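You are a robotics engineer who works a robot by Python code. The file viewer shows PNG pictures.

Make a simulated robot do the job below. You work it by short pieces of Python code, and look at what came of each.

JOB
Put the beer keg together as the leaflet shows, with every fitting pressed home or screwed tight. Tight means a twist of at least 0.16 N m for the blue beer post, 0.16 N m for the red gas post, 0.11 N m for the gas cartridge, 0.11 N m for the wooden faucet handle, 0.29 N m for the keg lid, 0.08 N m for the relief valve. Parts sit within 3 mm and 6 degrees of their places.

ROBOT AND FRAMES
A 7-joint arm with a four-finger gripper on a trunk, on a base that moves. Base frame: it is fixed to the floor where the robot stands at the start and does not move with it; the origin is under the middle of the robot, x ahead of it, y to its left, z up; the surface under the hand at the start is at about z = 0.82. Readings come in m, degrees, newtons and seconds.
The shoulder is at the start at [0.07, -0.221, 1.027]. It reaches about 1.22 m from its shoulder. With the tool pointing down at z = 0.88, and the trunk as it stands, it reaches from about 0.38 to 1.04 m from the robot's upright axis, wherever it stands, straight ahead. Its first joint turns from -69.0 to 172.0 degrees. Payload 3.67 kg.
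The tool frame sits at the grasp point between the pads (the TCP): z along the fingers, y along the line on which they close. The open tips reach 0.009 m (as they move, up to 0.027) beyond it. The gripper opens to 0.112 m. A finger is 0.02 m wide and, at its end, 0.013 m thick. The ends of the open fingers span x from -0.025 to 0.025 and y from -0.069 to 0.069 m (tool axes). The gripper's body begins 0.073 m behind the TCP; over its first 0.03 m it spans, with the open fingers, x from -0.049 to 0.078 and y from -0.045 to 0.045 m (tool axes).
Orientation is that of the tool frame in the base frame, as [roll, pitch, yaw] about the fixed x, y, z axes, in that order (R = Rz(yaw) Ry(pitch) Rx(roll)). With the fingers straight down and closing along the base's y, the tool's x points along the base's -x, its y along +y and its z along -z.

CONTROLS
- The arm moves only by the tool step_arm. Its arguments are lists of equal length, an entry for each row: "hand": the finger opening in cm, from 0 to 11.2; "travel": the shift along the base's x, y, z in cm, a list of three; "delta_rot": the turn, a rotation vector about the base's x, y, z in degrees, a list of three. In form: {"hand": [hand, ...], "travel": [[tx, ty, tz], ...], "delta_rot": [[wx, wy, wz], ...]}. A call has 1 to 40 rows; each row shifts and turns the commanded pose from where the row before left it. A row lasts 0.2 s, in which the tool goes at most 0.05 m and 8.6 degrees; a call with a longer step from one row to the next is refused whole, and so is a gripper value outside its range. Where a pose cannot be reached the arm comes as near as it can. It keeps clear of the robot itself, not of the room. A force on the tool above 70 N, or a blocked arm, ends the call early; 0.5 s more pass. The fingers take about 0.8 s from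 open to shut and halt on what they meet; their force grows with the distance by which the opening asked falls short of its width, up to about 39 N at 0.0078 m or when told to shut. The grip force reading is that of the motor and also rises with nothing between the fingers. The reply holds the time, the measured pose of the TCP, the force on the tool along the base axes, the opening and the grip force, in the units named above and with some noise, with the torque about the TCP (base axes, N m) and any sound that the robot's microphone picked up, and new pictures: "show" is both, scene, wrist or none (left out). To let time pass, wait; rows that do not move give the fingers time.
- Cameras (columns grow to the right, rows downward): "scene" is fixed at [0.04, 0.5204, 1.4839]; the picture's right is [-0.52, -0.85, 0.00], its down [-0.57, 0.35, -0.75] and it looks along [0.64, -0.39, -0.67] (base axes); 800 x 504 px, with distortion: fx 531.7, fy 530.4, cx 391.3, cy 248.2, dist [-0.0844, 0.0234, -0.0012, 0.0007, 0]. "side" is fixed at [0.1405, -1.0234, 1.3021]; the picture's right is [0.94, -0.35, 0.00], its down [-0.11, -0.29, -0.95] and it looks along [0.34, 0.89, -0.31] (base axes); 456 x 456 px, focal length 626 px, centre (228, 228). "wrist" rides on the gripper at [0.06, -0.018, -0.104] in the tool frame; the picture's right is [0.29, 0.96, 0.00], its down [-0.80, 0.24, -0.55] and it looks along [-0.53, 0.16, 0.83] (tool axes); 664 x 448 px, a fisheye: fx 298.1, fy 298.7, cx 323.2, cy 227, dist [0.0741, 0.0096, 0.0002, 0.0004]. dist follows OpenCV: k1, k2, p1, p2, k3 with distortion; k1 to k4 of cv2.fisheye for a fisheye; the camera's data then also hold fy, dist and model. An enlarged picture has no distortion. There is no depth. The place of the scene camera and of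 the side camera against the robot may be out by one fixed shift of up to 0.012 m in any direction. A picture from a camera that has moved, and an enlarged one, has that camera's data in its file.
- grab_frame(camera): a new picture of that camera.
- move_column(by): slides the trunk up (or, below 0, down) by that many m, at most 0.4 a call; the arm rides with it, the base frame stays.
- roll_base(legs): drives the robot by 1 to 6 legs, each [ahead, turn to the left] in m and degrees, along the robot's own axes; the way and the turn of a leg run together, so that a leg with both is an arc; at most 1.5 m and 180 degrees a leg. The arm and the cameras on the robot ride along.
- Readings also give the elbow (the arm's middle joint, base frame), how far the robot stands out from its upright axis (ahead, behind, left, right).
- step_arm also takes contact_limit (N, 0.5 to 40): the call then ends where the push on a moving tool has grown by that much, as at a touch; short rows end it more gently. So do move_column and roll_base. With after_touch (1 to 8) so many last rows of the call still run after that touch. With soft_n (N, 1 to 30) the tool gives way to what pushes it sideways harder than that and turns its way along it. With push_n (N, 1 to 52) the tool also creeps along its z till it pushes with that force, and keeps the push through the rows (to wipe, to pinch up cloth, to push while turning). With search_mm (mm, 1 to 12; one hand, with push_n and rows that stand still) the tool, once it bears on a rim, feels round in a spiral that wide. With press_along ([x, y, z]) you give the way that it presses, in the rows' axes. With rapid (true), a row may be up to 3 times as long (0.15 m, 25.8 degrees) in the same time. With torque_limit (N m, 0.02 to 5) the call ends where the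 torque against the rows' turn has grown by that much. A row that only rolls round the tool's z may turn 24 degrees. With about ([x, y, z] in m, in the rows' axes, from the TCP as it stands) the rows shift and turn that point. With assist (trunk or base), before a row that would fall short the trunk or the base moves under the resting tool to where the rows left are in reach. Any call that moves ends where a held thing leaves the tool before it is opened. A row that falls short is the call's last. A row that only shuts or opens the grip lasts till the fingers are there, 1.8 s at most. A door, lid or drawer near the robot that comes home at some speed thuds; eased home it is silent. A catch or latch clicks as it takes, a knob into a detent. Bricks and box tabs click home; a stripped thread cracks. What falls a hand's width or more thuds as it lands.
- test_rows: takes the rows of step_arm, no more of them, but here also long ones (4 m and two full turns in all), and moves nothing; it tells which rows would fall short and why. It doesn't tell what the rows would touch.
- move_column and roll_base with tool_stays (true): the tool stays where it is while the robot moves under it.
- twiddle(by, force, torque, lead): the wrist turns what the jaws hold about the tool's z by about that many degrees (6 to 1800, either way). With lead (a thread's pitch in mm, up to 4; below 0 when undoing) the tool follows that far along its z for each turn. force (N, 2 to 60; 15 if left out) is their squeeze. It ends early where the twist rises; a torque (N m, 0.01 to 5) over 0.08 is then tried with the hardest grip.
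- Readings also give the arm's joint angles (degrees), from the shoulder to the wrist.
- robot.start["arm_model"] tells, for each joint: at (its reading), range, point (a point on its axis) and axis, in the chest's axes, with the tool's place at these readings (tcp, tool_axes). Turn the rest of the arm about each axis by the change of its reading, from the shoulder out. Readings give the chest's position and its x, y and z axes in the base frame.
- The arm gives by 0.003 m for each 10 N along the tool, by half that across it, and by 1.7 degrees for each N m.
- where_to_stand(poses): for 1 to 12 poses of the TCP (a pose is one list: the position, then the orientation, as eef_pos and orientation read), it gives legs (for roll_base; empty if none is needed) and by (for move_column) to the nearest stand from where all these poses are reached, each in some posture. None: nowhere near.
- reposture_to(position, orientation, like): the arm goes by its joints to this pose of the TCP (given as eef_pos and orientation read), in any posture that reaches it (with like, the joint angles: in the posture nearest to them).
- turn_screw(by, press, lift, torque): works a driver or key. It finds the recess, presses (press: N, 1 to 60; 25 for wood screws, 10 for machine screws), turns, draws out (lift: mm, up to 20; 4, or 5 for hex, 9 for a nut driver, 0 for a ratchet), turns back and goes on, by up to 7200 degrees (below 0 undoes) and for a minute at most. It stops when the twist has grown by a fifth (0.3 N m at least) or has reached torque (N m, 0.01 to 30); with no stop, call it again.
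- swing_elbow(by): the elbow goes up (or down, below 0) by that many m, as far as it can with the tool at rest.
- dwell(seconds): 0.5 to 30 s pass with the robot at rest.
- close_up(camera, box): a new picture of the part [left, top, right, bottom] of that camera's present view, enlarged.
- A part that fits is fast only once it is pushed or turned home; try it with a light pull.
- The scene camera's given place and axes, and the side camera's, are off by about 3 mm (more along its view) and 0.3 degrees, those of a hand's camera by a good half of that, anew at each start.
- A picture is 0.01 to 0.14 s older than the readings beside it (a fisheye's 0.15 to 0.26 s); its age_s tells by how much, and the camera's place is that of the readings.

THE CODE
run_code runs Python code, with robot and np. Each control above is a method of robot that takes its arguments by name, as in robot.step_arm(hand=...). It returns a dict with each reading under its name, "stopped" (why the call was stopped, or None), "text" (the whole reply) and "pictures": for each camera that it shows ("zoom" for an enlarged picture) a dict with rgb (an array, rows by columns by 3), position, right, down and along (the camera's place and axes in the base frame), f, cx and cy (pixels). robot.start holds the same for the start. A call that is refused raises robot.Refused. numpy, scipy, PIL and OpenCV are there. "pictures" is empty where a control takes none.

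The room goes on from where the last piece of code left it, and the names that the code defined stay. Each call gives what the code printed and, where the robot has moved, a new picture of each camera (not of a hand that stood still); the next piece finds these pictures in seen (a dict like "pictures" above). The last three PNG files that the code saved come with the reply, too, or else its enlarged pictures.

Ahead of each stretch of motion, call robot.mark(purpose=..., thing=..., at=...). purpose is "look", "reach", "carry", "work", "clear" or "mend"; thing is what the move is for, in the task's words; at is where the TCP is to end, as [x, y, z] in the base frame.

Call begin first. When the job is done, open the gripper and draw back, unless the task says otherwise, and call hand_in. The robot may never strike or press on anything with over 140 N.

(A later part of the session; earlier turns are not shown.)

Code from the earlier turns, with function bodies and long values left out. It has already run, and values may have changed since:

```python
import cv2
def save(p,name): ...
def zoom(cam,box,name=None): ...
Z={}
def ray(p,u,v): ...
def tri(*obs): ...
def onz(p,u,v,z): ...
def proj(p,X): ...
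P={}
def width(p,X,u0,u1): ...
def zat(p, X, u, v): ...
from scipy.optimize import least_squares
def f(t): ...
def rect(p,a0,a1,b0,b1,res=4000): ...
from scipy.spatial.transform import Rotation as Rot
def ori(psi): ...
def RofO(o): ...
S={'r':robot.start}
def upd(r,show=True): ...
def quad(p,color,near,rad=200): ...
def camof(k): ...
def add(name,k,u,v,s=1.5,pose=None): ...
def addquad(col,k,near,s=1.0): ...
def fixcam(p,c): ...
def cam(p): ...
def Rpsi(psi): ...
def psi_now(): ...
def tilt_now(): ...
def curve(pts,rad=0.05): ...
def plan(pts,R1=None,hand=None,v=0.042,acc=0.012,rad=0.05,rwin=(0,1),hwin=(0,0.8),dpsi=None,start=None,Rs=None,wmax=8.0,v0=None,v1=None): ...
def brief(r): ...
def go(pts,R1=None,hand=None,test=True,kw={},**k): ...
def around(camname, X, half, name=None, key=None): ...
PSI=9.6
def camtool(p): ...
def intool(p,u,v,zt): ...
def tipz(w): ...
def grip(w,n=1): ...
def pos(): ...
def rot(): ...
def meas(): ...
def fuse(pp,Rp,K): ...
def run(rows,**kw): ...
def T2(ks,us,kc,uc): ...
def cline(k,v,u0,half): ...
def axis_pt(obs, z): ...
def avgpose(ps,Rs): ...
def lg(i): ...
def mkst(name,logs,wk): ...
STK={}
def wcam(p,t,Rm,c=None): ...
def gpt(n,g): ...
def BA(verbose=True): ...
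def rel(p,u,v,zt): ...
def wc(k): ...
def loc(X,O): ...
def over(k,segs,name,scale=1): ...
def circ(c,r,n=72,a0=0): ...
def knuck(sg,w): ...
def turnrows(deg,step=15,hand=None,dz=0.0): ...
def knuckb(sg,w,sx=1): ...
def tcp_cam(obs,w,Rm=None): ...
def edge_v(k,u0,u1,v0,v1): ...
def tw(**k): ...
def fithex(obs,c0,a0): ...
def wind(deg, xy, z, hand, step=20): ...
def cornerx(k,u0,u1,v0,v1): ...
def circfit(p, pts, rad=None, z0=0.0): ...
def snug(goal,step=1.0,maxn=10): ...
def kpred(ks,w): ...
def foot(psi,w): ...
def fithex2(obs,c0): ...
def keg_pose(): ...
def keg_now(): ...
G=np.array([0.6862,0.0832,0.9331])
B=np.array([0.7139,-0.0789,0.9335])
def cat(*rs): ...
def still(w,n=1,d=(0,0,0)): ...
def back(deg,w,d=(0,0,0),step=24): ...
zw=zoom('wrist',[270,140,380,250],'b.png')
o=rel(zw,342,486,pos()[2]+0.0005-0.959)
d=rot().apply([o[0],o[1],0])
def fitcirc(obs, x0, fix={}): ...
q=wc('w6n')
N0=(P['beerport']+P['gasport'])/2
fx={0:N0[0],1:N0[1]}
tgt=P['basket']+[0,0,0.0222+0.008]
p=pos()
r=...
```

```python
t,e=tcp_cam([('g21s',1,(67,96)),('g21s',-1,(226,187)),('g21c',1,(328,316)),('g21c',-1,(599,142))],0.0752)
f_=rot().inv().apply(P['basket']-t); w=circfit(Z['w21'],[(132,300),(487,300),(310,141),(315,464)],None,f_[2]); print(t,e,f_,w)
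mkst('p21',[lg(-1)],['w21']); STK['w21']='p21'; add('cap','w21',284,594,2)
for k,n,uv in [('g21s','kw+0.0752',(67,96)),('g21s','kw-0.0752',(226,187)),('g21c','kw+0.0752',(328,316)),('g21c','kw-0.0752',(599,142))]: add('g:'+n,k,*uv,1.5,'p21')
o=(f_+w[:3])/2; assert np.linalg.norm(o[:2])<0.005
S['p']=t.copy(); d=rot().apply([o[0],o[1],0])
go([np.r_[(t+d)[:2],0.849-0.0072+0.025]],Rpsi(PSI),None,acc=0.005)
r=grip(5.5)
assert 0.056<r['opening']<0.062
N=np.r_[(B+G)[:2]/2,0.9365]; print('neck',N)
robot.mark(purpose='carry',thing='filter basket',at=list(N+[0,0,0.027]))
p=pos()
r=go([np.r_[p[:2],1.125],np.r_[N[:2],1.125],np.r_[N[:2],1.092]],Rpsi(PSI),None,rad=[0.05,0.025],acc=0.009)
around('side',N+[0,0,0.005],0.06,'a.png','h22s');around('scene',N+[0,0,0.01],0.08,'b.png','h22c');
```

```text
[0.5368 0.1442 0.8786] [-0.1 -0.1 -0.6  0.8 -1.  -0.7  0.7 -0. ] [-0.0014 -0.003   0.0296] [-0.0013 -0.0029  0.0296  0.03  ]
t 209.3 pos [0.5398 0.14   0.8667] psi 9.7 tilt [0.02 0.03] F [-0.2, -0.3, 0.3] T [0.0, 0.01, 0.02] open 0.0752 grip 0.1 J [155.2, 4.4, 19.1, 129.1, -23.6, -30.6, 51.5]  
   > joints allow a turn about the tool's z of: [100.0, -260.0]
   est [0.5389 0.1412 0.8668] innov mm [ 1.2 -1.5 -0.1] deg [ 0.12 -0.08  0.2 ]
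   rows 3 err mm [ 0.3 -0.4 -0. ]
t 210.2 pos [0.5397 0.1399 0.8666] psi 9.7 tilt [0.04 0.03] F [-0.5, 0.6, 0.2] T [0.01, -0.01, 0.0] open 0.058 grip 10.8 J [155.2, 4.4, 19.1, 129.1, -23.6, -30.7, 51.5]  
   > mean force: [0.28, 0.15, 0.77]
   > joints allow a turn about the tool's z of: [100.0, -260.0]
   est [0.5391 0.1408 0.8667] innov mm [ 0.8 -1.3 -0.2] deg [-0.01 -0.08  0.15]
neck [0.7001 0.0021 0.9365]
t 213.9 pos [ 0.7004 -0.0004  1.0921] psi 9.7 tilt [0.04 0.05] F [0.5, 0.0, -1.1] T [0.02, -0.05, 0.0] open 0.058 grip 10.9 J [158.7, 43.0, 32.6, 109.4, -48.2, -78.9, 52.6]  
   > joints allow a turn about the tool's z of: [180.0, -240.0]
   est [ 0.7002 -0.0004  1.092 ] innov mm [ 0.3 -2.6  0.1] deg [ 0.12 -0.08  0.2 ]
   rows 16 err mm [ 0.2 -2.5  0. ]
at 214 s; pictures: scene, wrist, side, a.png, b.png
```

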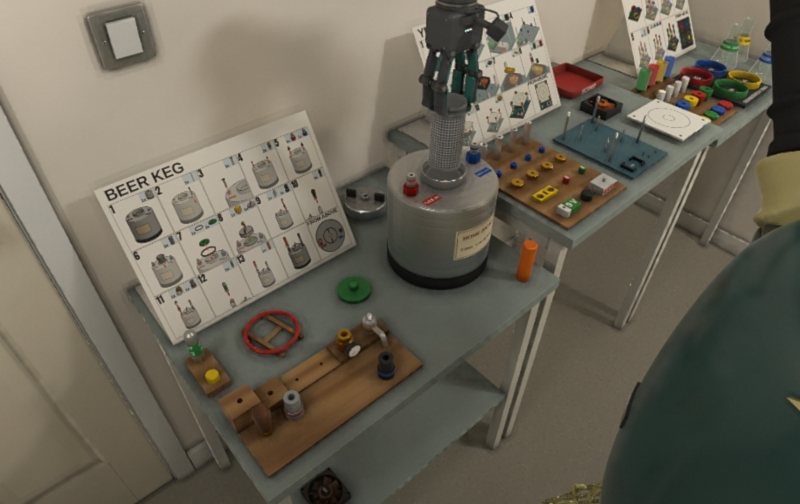

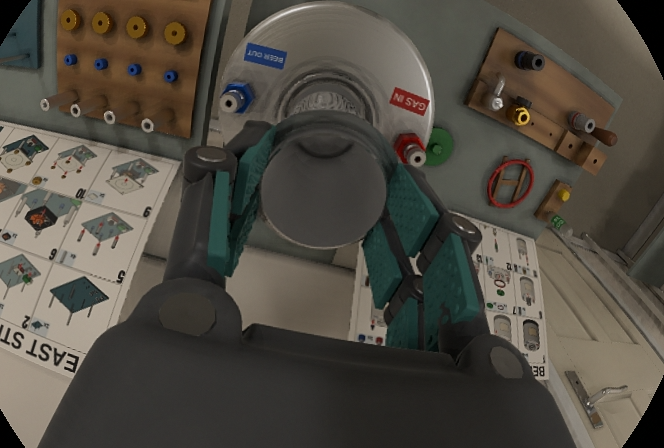

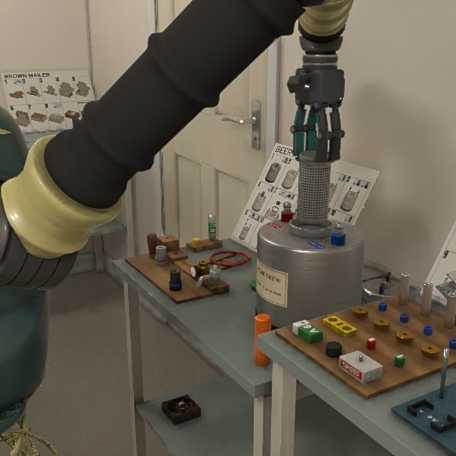

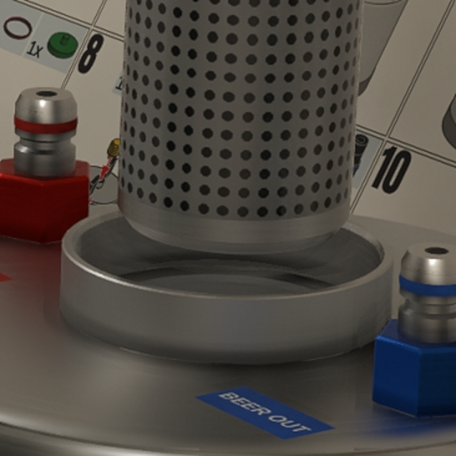

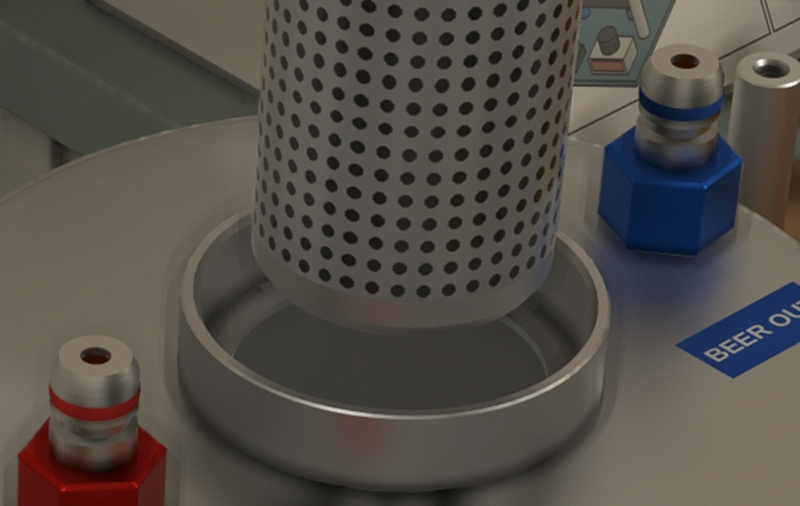

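```python
def axis_sil(k,v,ul,ur):
    q=cam(k); a=ray(q,ul,v)[1]; b=ray(q,ur,v)[1]; m=(a+b); m/=np.linalg.norm(m); return tuple(proj(q,q['position']+m)[0])
ob=[('h22s',axis_sil('h22s',200,118,350),axis_sil('h22s',10,126,360)),('h22c',axis_sil('h22c',230,252.5,557),axis_sil('h22c',10,265,581))]
lo=axis_pt(ob,0.948); hi=axis_pt(ob,1.0); print(lo,hi)
G2,e1=T2('h22s',(47,93),'h22c',(96,355)); B2,e2=T2('h22s',(436,251),'h22c',(684,61)); print(G2,e1,B2,e2,(G2+B2)/2)
nk,e=fitcirc([(cam('h22s'),[(62,246),(393,254),(228,298)]),(cam('h22c'),[(181,300),(611,310),(400,419)])],[*N,0.0425]); print(nk,e)
N=np.r_[((G2+B2)[:2]/2+nk[:2])/2,nk[2]]
d=np.r_[(N-lo)[:2],0]; print(d*1000); p=pos()
r=go([p+d+[0,0,-0.008],np.r_[(p+d)[:2],N[2]+0.0255+0.002]],None,None,rad=0.003,v=0.02,acc=0.004,kw=dict(contact_limit=5))
around('side',N+[0,0,0.015],0.07,'a.png','h23s');around('scene',N+[0,0,0.01],0.09,'b.png','h23c');
```

```text
[0.7007 0.0006 0.948 ] [0.7008 0.0004 1.    ]
[0.6864 0.0829 0.9588] 0.17 [ 0.7141 -0.0786  0.9586] 0.02 [0.7002 0.0022 0.9587]
[0.7    0.0024 0.9372 0.0431] [-0.4  0.1 -0.2 -0.1  0.1  0.4]
[-0.6203  1.631   0.    ]
t 219.4 pos [0.6999 0.0036 0.9658] psi 9.5 tilt [0.06 0.04] F [0.2, -0.2, -0.2] T [-0.05, -0.05, 0.02] open 0.058 grip 10.9 J [151.7, 44.1, 29.0, 116.0, -56.0, -67.5, 57.5]  
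   > joints allow a turn about the tool's z of: [180.0, -240.0]
   est [0.6997 0.0036 0.9652] innov mm [0.3 2.4 1.1] deg [-0.04 -0.06 -0.39]
   rows 11 err mm [0.1 2.4 0.5]
at 219 s; pictures: scene, wrist, side, a.png, b.png
```

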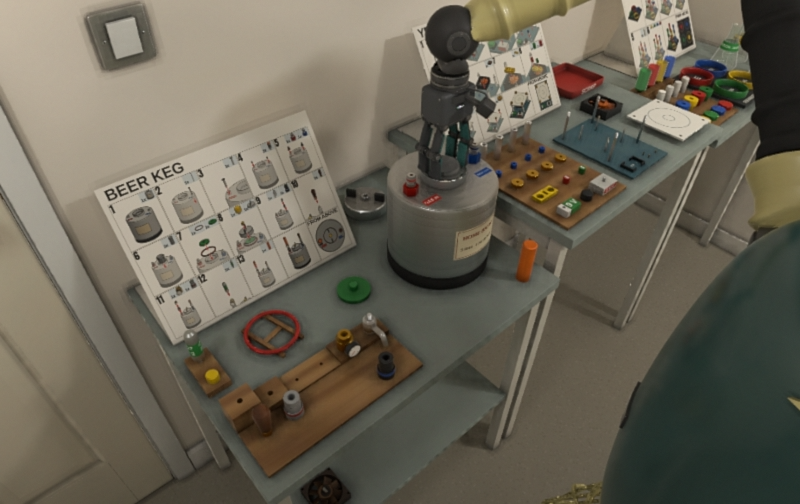

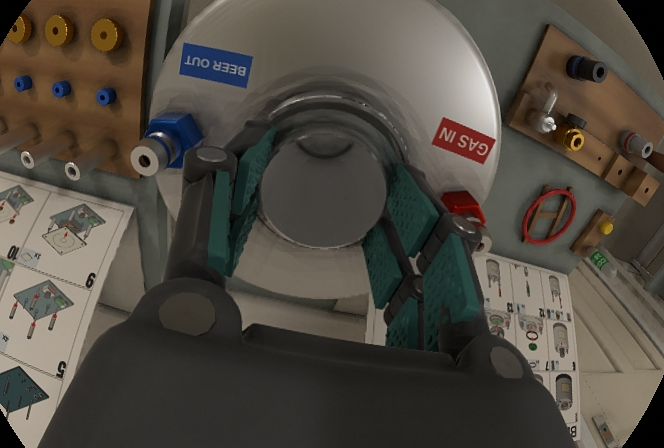

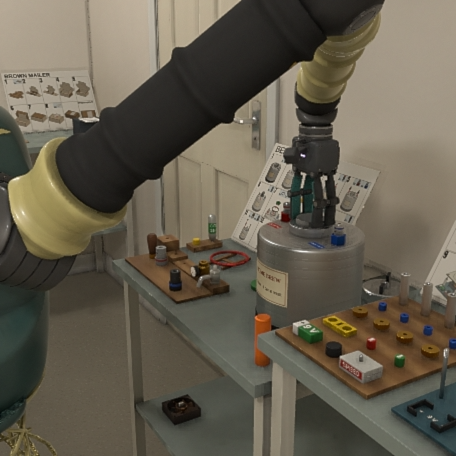

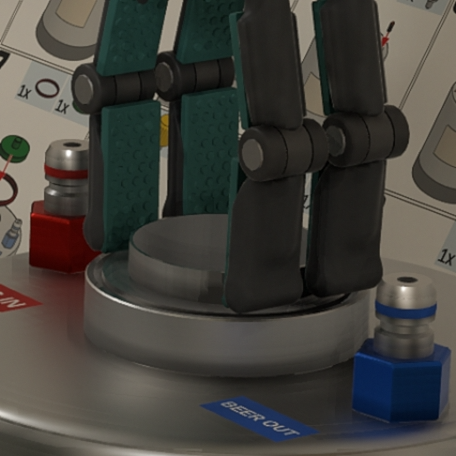

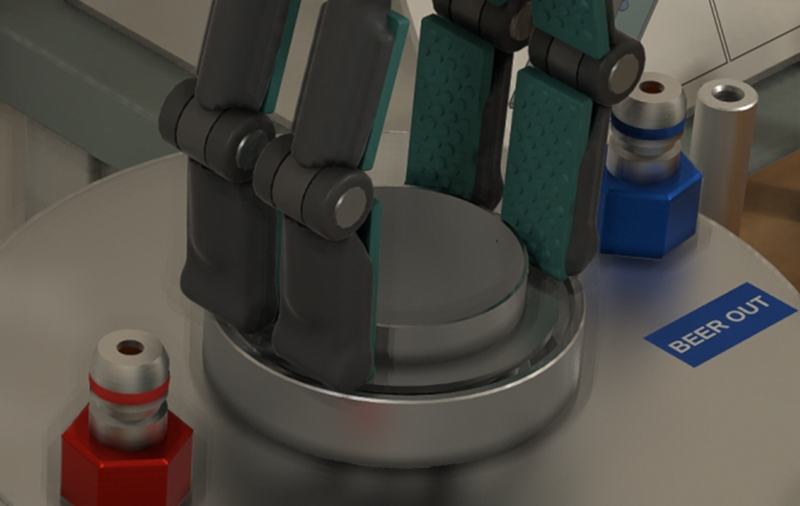

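```python
robot.mark(purpose='clear',thing='filter basket',at=list(pos()+[0,0,0.04]))
r=run(still(6.6,1,(0,-0.0005,-0.0008)))
Z['rs']=zoom('side',[200,232,262,294],'a.png');Z['rc']=zoom('scene',[228,300,322,365],'b.png');Z['w23']=zoom('wrist',[240,80,420,260],'c.png')
```

```text
t 220.0 pos [0.7004 0.0031 0.9655] psi 9.5 tilt [0.07 0.03] F [0.3, 0.1, -0.1] T [0.02, 0.02, 0.01] open 0.0663 grip 0.0 J [151.6, 44.1, 29.0, 116.0, -56.0, -67.5, 57.4]  
   > joints allow a turn about the tool's z of: [180.0, -240.0]
   est [0.6999 0.0031 0.9647] innov mm [0.7 0.  1.1] deg [-0.02 -0.03 -0.21]
at 220 s; pictures: scene, wrist, side, a.png, b.png, c.png
```

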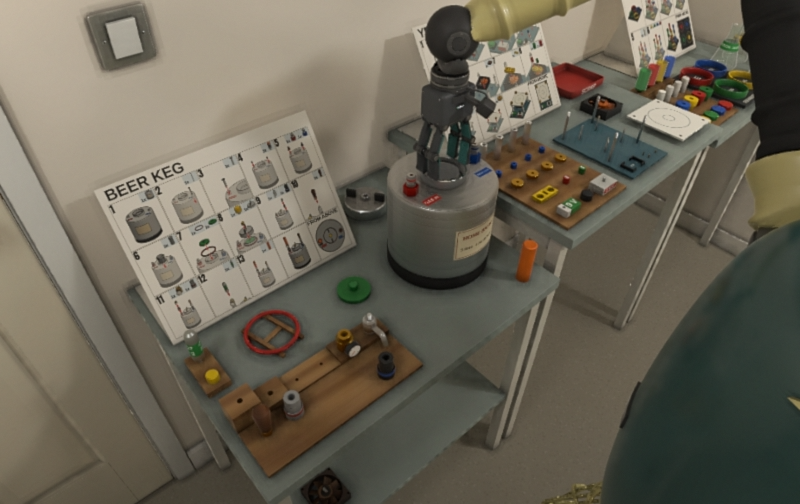

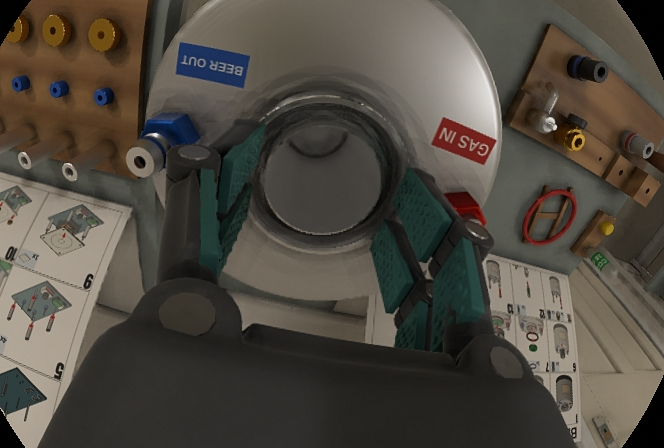

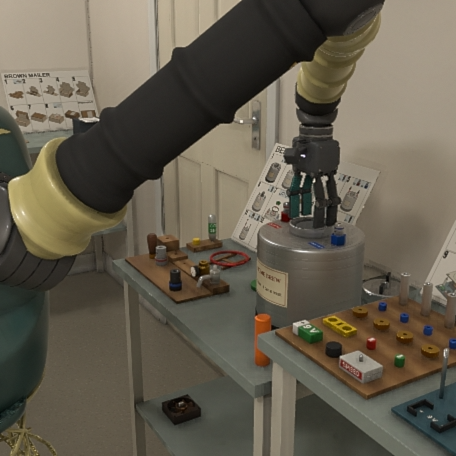

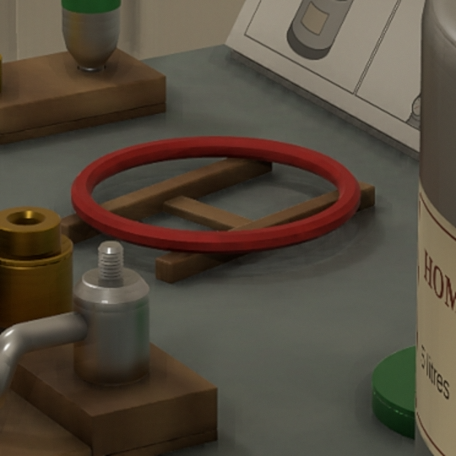

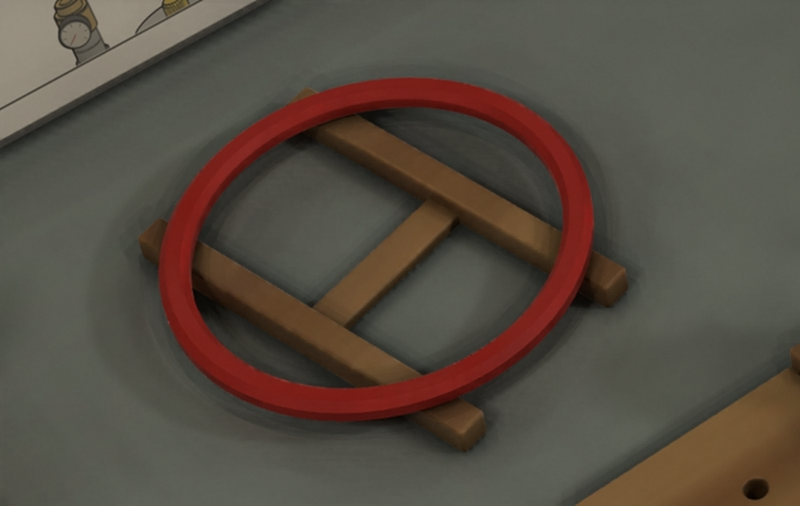

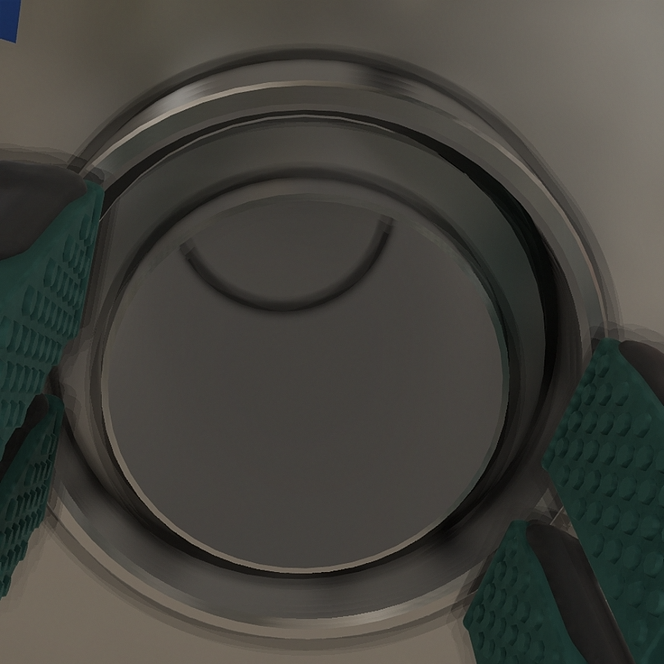

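```python
bk=circfit(Z['w23'],[(101,380),(509,385),(305,573),(300,193),(160,510),(450,515)],0.03,0.033); print('basket rim in tool',bk,'z',pos()[2]-bk[2])
def redmask_pts(k):
    im=Z[k]['rgb'].astype(float); m=((im[...,0]-im[...,1])/(im[...,0]+im[...,1]+15)>0.36).astype('uint8')
    n,l,st,_=cv2.connectedComponentsWithStats(m); m=(l==1+np.argmax(st[1:,4])).astype('uint8')
    cs,h=cv2.findContours(m,cv2.RETR_CCOMP,cv2.CHAIN_APPROX_NONE); cs=sorted(cs,key=len)[::-1][:2]
    return np.concatenate([c[::8,0] for c in cs]).astype(float)
def fittorus(ks,x0):
    data=[]
    for k in ks:
        q=wc(k) if k in STK else cam(k); rs=[ray(q,*uv) for uv in redmask_pts(k)]; data.append((rs[0][0],np.array([d for o,d in rs])))
    def f(x):
        C=circ(x[:3],x[3],360); out=[]
        for o,D in data:
            V=C-o; dist=np.linalg.norm(np.cross(V[None],D[:,None]),axis=2).min(1); out.append((dist-x[4])*1000)
        return np.concatenate(out)
    s=least_squares(f,x0,x_scale=0.001,loss='soft_l1',f_scale=0.4); return s.x,np.std(s.fun)
c0=onz(cam('rc'),377,248,0.73)
rg,e=fittorus(['rs','rc'],[*c0,0.047,0.003]); print(rg,e)
print('rail top/bottom',T2('rs',(162,262),'rc',(627,272)),'table',zat(cam('rs'),T2('rs',(162,262),'rc',(627,272))[0],162,280))
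```

```text
basket rim in tool [-0.0003 -0.0002  0.0314  0.03  ] z 0.9332792155183086
[0.674  0.3854 0.7304 0.0473 0.0035] 0.205736707699873
rail top/bottom (array([0.6371, 0.3376, 0.7275]), np.float64(0.35)) table 0.7206340158416095
at 220 s; pictures: none, as the robot has not moved
```

```python
RG=rg[:3].copy()
tgt=RG+[0,0,0.0088+0.013]
robot.mark(purpose='reach',thing='red lid ring',at=list(RG+[0,0,0.0104]))
p=pos()
r=go([p+[0,0,0.05],[0.68,0.20,1.01],np.r_[tgt[:2],0.88],tgt],Rpsi(PSI),11.2,rad=[0.02,0.08,0.06],hwin=(0.1,0.6))
Z['w24']=zoom('wrist',[190,70,470,320],'a.png')
around('scene',RG+[0,0,0.025],0.14,'b.png','g24c');around('side',RG+[0,0,0.03],0.085,'c.png','g24s');
kpred(['g24c','g24s'],r['opening'])
```

```text
t 223.9 pos [0.6733 0.3845 0.7526] psi 9.6 tilt [-0.09 -0.02] F [-0.4, -0.2, -0.2] T [-0.05, -0.03, 0.0] open 0.1118 grip 0.1 J [120.0, 4.1, 39.6, 89.5, -48.9, -50.2, 70.9]  
   > joints allow a turn about the tool's z of: [130.0, -250.0]
   est [0.6737 0.385  0.7524] innov mm [-0.7 -0.9  0.4] deg [-0.03  0.2   0.  ]
   rows 17 err mm [-0.3 -0.4  0.2]
g24c {(1, 1): [239.0, 330.0], (1, -1): [163.0, 237.0], (-1, 1): [602.0, 121.0], (-1, -1): [520.0, 40.0]}
g24s {(1, 1): [79.0, 108.0], (1, -1): [196.0, 88.0], (-1, 1): [265.0, 214.0], (-1, -1): [388.0, 190.0]}
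at 224 s; pictures: scene, wrist, side, a.png, b.png, c.png
```

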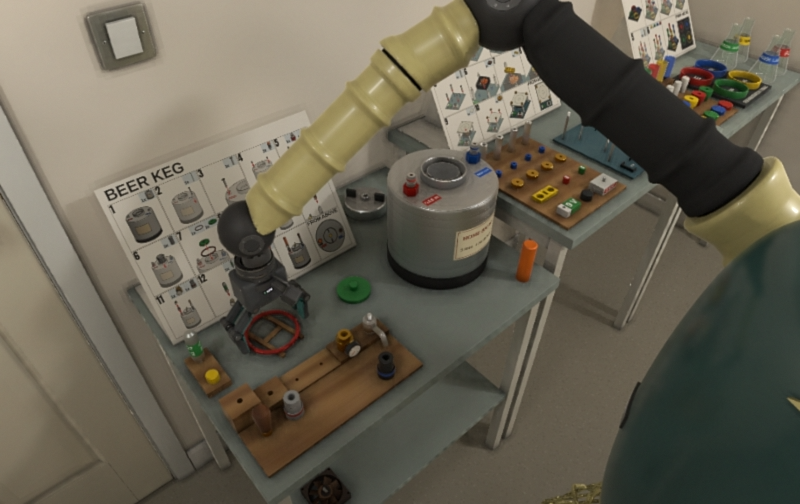

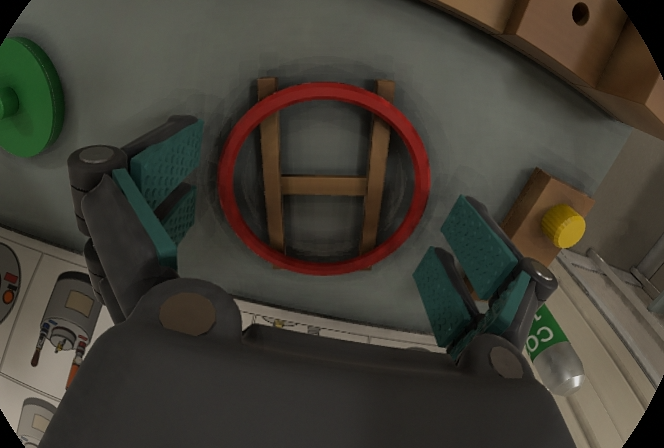

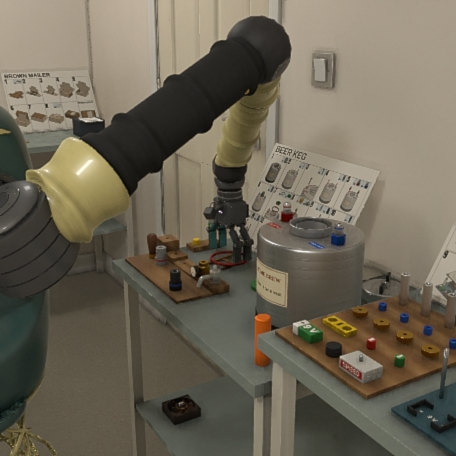

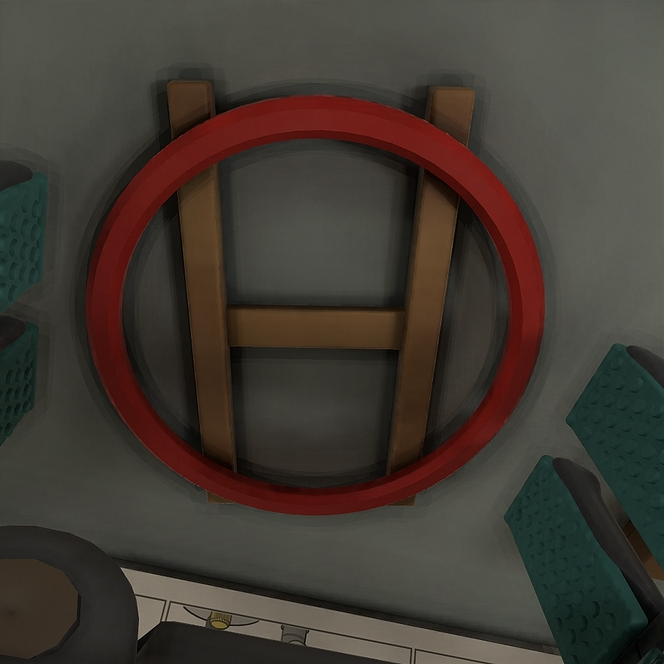

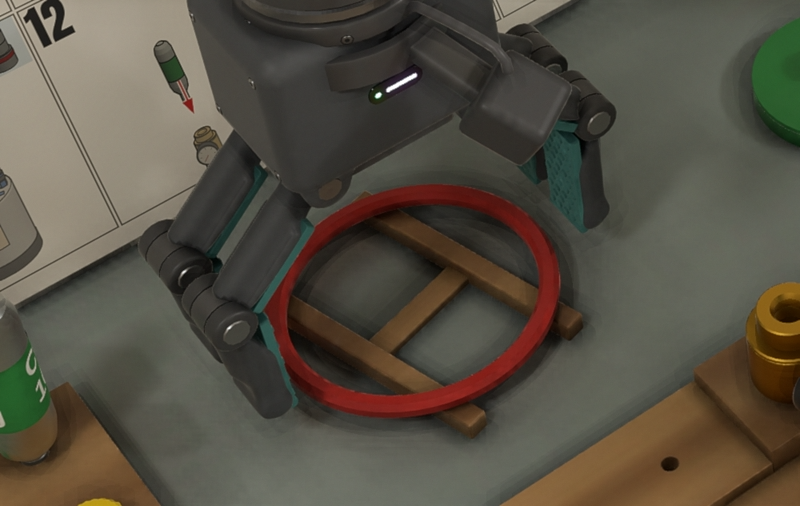

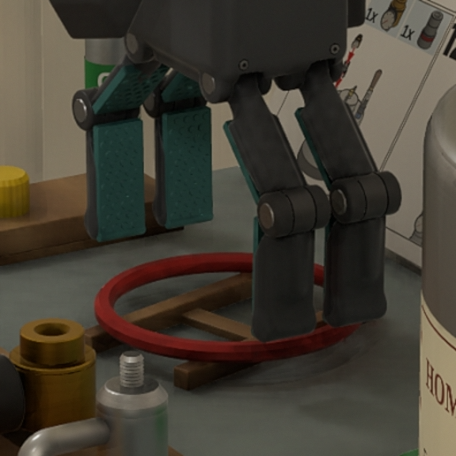

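```python
t,e=tcp_cam([('g24s',1,(80,109)),('g24s',-1,(266,215)),('g24c',1,(237,333)),('g24c',-1,(599,124))],0.1118)
f_=rot().inv().apply(RG-t); w=circfit(Z['w24'],[(86,300),(545,310),(318,95),(315,515)],None,f_[2]); print(t,e,f_,w)
Z['w24y']=zoom('wrist',[525,190,600,265],'a.png'); Z['w24c']=zoom('wrist',[515,325,600,410],'b.png')
mkst('p24',[lg(-1)],['w24'])
for k in('w24','w24y','w24c'): STK[k]='p24'
for k,n,uv in [('g24s','kw+0.1118',(80,109)),('g24s','kw-0.1118',(266,215)),('g24c','kw+0.1118',(237,333)),('g24c','kw-0.1118',(599,124))]: add('g:'+n,k,*uv,1.5,'p24')
o=(f_+w[:3])/2; assert np.linalg.norm(o[:2])<0.004
S['p']=t.copy(); d=rot().apply([o[0],o[1],0])
go([np.r_[(t+d)[:2],0.7262+0.0143]],Rpsi(PSI),None,acc=0.005)
r=grip(9.7)
around('side',RG+[0,0,0.01],0.075,'c.png','g25s');
```

```text
[0.6741 0.386  0.7515] [-0.6  0.6 -0.5  0.5 -0.5 -0.7  0.  -0.6] [ 0.0001 -0.0005  0.0212] [-0.0007  0.0002  0.0212  0.0512]
t 224.8 pos [0.6733 0.3853 0.7428] psi 9.6 tilt [-0.05 -0.01] F [0.3, 0.4, 0.4] T [0.0, -0.02, 0.04] open 0.1118 grip 0.1 J [119.0, 4.1, 39.7, 89.4, -49.9, -49.8, 71.5]  
   > joints allow a turn about the tool's z of: [130.0, -250.0]
   est [0.6741 0.3857 0.7428] innov mm [-1.1 -0.6  2.3] deg [-0.03  0.2  -0.  ]
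   rows 3 err mm [-0.3 -0.1  2.3]
t 225.4 pos [0.6735 0.3851 0.7427] psi 9.6 tilt [-0.09 -0.01] F [-0.5, -0.4, 0.8] T [-0.02, -0.04, -0.02] open 0.1003 grip 10.6 J [119.0, 4.1, 39.6, 89.3, -49.9, -49.9, 71.5]  
   > mean force: [-0.2, 0.19, 0.37]
   > joints allow a turn about the tool's z of: [130.0, -250.0]
   est [0.674  0.3856 0.7428] innov mm [-0.6 -0.6 -0.1] deg [-0.03  0.15 -0.  ]
at 225 s; pictures: scene, wrist, side, a.png, b.png, c.png
```

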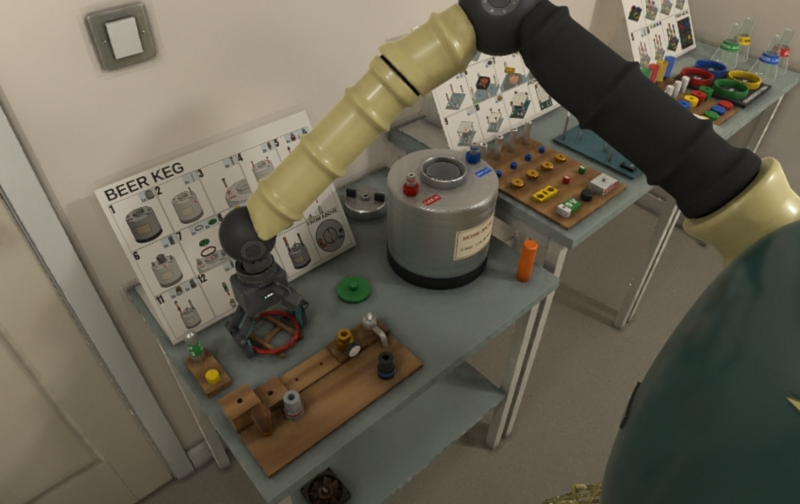

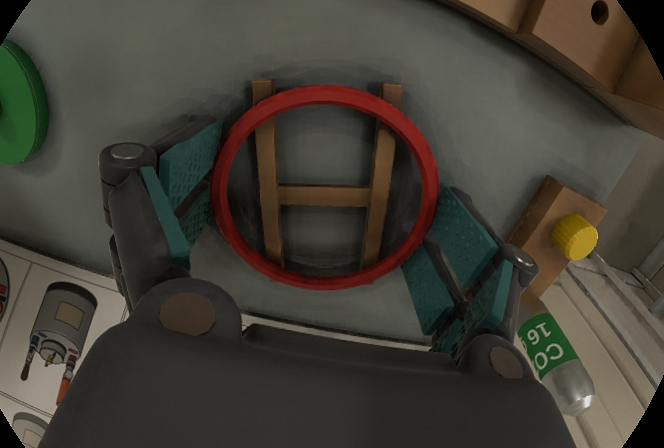

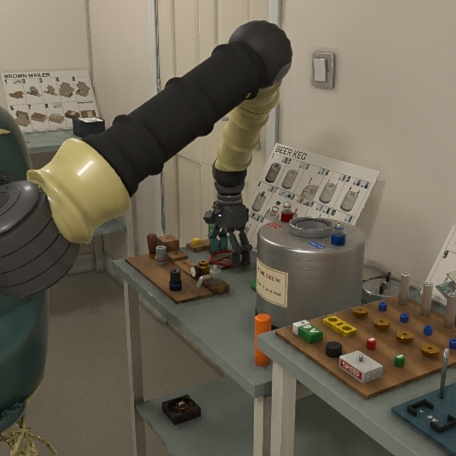

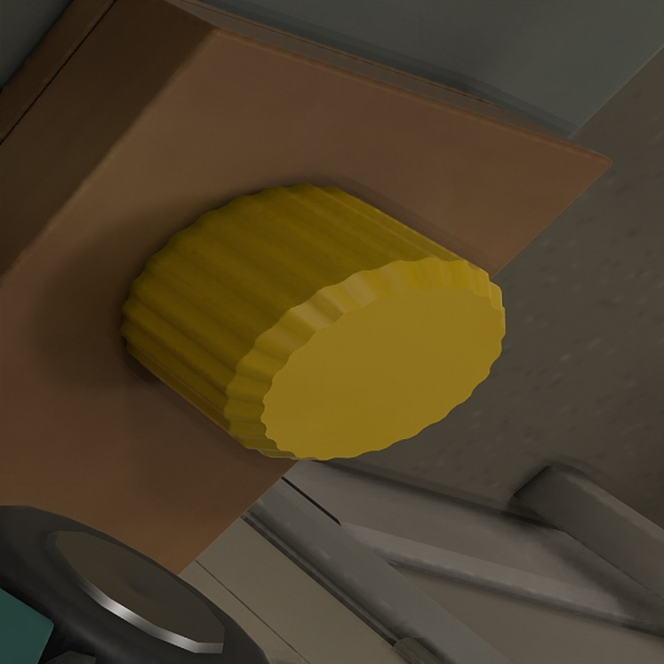

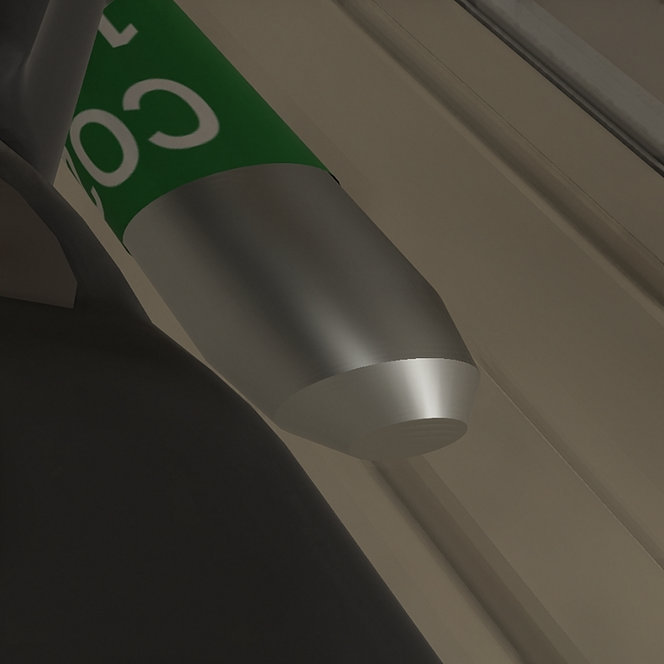

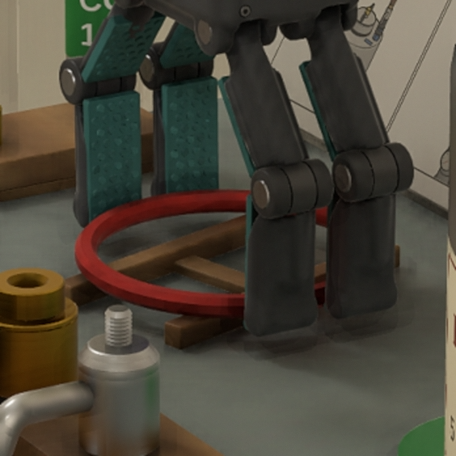

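```python
add('yellow','w24y',384,372,3);add('cart','w24c',412,438,3)
kz=[zat(cam('g25s'),pos()+rot().apply(knuckb(s1,0.1003)),*uv)+knuckb(s1,0.1003)[2] for s1,uv in((1,(68,81)),(-1,(261,195)))]; print('tcp z',kz,'tips',np.mean(kz)-tipz(0.1003))
S['p'][2]=np.mean(kz); RZ=pos()[2]-RG[2]; print('ring in tool z',RZ)
robot.mark(purpose='carry',thing='red lid ring',at=list(np.r_[N[:2],0.936]))
p=pos()
r=go([p+[0,0,0.12],[0.68,0.24,1.0],np.r_[N[:2],1.0],np.r_[N[:2],N[2]+0.011+RZ]],Rpsi(99.6),None,rad=[0.07,0.06,0.025],acc=0.008,rwin=(0.15,0.88))
around('side',N+[0,0,0.02],0.085,'a.png','h26s');around('scene',N+[0,0,0.02],0.11,'b.png','h26c');Z['w26']=zoom('wrist',[190,70,470,320],'c.png')
```

```text
tcp z [np.float64(0.7409369851249981), np.float64(0.7406861601515522)] tips 0.7264145363563927
ring in tool z 0.010456512461414214
t 229.9 pos [0.7015 0.0017 0.9601] psi 99.6 tilt [-0.22 -0.04] F [-0.2, 0.0, -0.1] T [0.0, -0.02, 0.01] open 0.1003 grip 10.8 J [138.2, 54.9, 48.3, 116.0, -66.2, -80.0, -25.7]  
   > joints allow a turn about the tool's z of: [280.0, -150.0]
   est [0.7007 0.002  0.9593] innov mm [ 1.4 -0.6  1.5] deg [-0.08  0.49  0.1 ]
   rows 20 err mm [ 0.6 -0.3  0.7]
at 230 s; pictures: scene, wrist, side, a.png, b.png, c.png
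```

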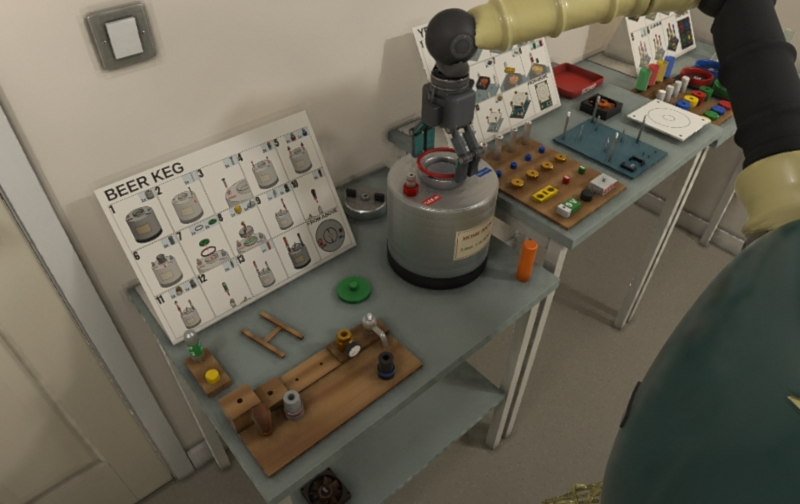

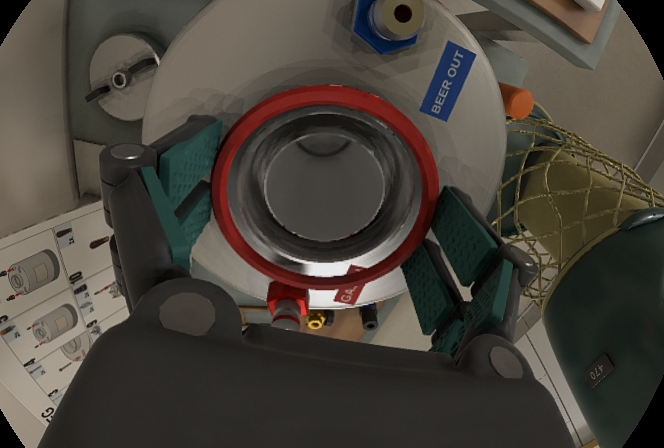

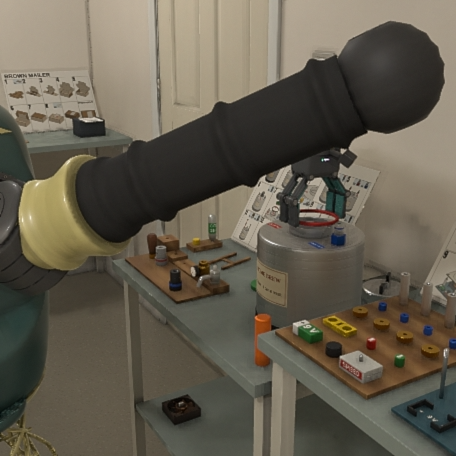

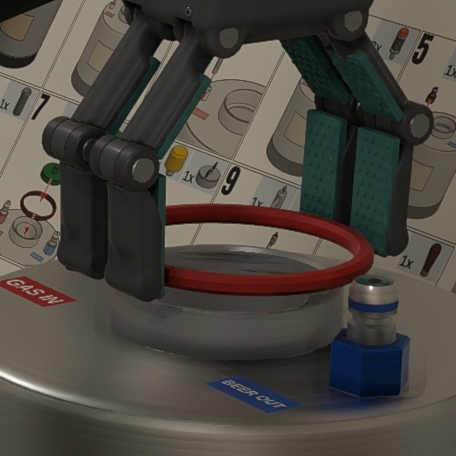

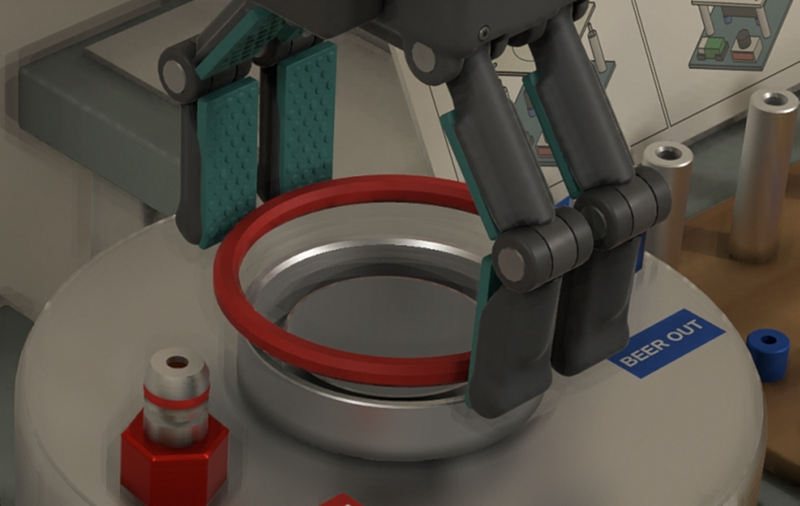

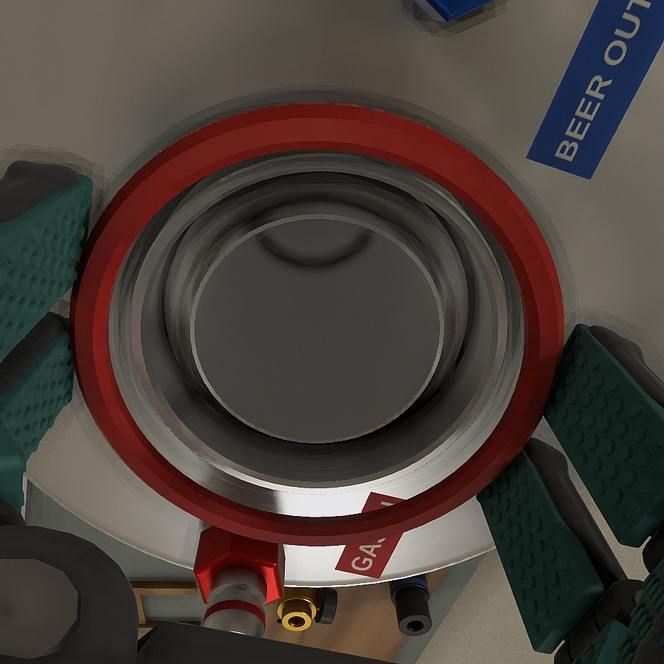

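```python
def ringpts(k,x0):
    im=Z[k]['rgb'].astype(float); m=((im[...,0]-im[...,1])/(im[...,0]+im[...,1]+15)>0.33).astype('uint8')
    cs,_=cv2.findContours(m,cv2.RETR_LIST,cv2.CHAIN_APPROX_NONE); pts_=np.concatenate([c[::5,0] for c in cs if len(c)>250]).astype(float); return pts_
def fittorus2(ks,x0):
    data=[]
    for k in ks:
        q=cam(k); rs=[ray(q,*uv) for uv in ringpts(k,x0)]; data.append((rs[0][0],np.array([d for o,d in rs])))
    def f(x):
        C=Rot.from_rotvec([x[3],x[4],0]).apply(circ([0,0,0],0.0473,360))+x[:3]; out=[]
        for o,D in data: out.append((np.linalg.norm(np.cross((C-o)[None],D[:,None]),axis=2).min(1)-0.0035)*1000)
        return np.concatenate(out)
    s=least_squares(f,[*x0,0,0],x_scale=[.001]*3+[.01]*2,loss='cauchy',f_scale=0.5); return s.x,np.median(abs(s.fun))
x,e=fittorus2(['h26s','h26c'],pos()-[0,0,RZ]); print(x,np.degrees(x[3:]),e,'offset mm',(x[:3]-N)*1000)
print(T2('h26s',(373,282),'h26c',(668,152)),keg_now())
sg=[Rot.from_rotvec([x[3],x[4],0]).apply(circ([0,0,0],0.0473))+x[:3],circ(N,0.043)]
over('h26s',sg,'a.png',2);over('h26c',sg,'b.png')
```

```text
[ 0.7016  0.0012  0.9492 -0.0044  0.0235] [-0.2494  1.3439] 0.16204282575855034 offset mm [ 1.486  -1.1205 12.0653]
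keg turned -0.20 beer [ 0.7135 -0.0789  0.9335] gas [0.6864 0.083  0.9331]
(array([ 0.7042, -0.0919,  0.9611]), np.float64(2.58)) (array([ 0.7135, -0.0789,  0.9335]), array([0.6864, 0.083 , 0.9331]), np.float64(-0.20070677455454594))
at 230 s; pictures: a.png, b.png
```

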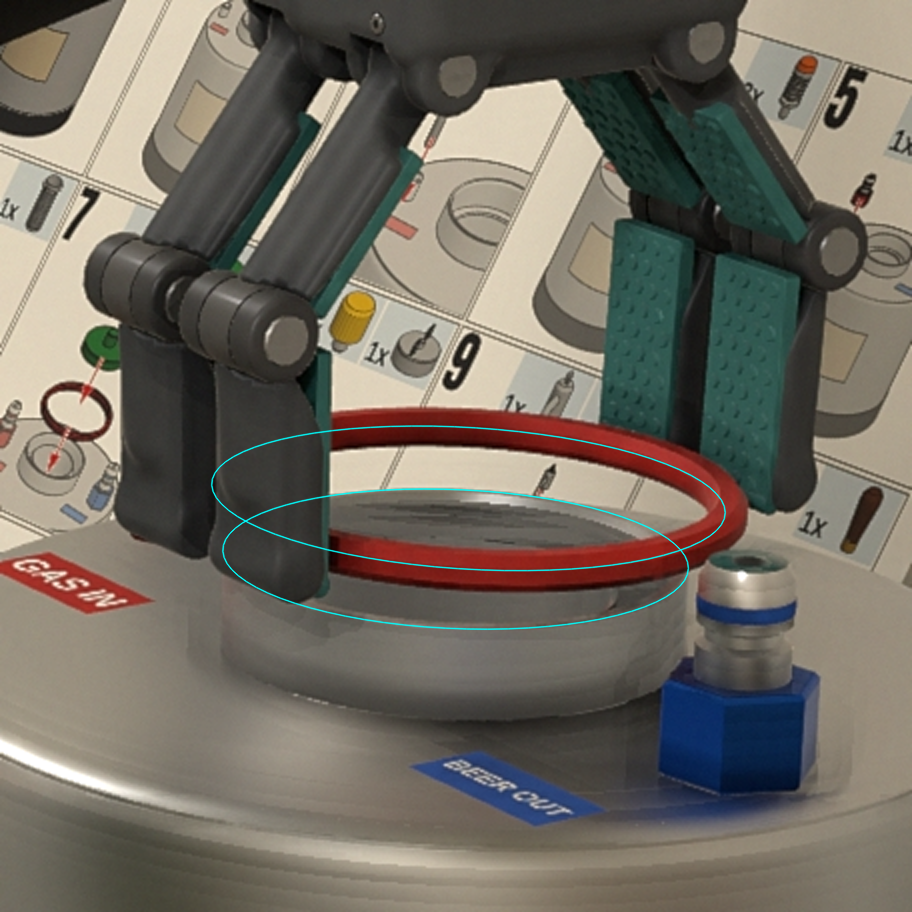

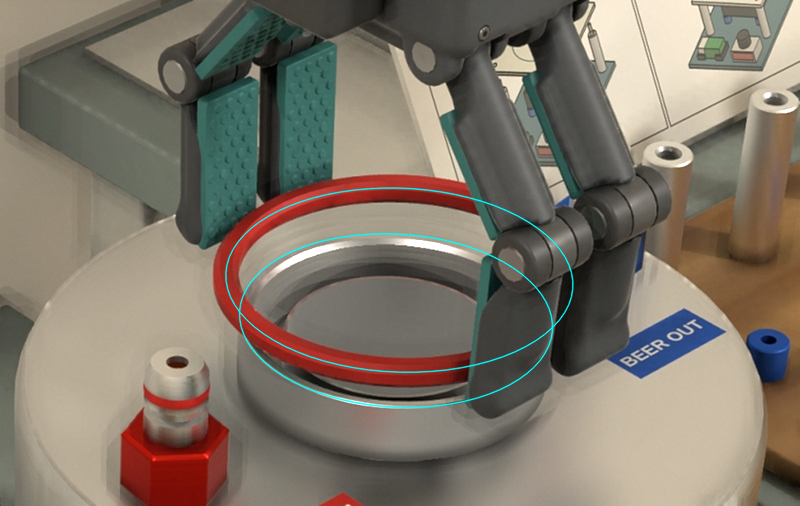

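```python
p=pos(); d=np.r_[(N-x[:3])[:2],0]
r=go([p+d+[0,0,-0.005],p+d+[0,0,-0.0242]],None,None,rad=0.002,v=0.004,acc=0.003,kw=dict(contact_limit=4))
around('side',N+[0,0,0.0],0.075,'a.png','h27s');around('scene',N+[0,0,0.0],0.1,'b.png','h27c');
```

```text
t 231.7 pos [0.6993 0.0024 0.9361] psi 99.6 tilt [-0.25  0.01] F [-0.6, 0.6, 0.0] T [-0.01, -0.05, 0.01] open 0.1003 grip 11.2 J [136.6, 55.1, 47.8, 117.0, -68.0, -78.2, -24.8]  
   > joints allow a turn about the tool's z of: [280.0, -150.0]
   est [0.6993 0.003  0.9353] innov mm [ 0.1 -0.7  1. ] deg [ 0.18  0.11 -0.04]
   rows 7 err mm [ 0.  -0.2  0.3]
at 232 s; pictures: scene, wrist, side, a.png, b.png
```

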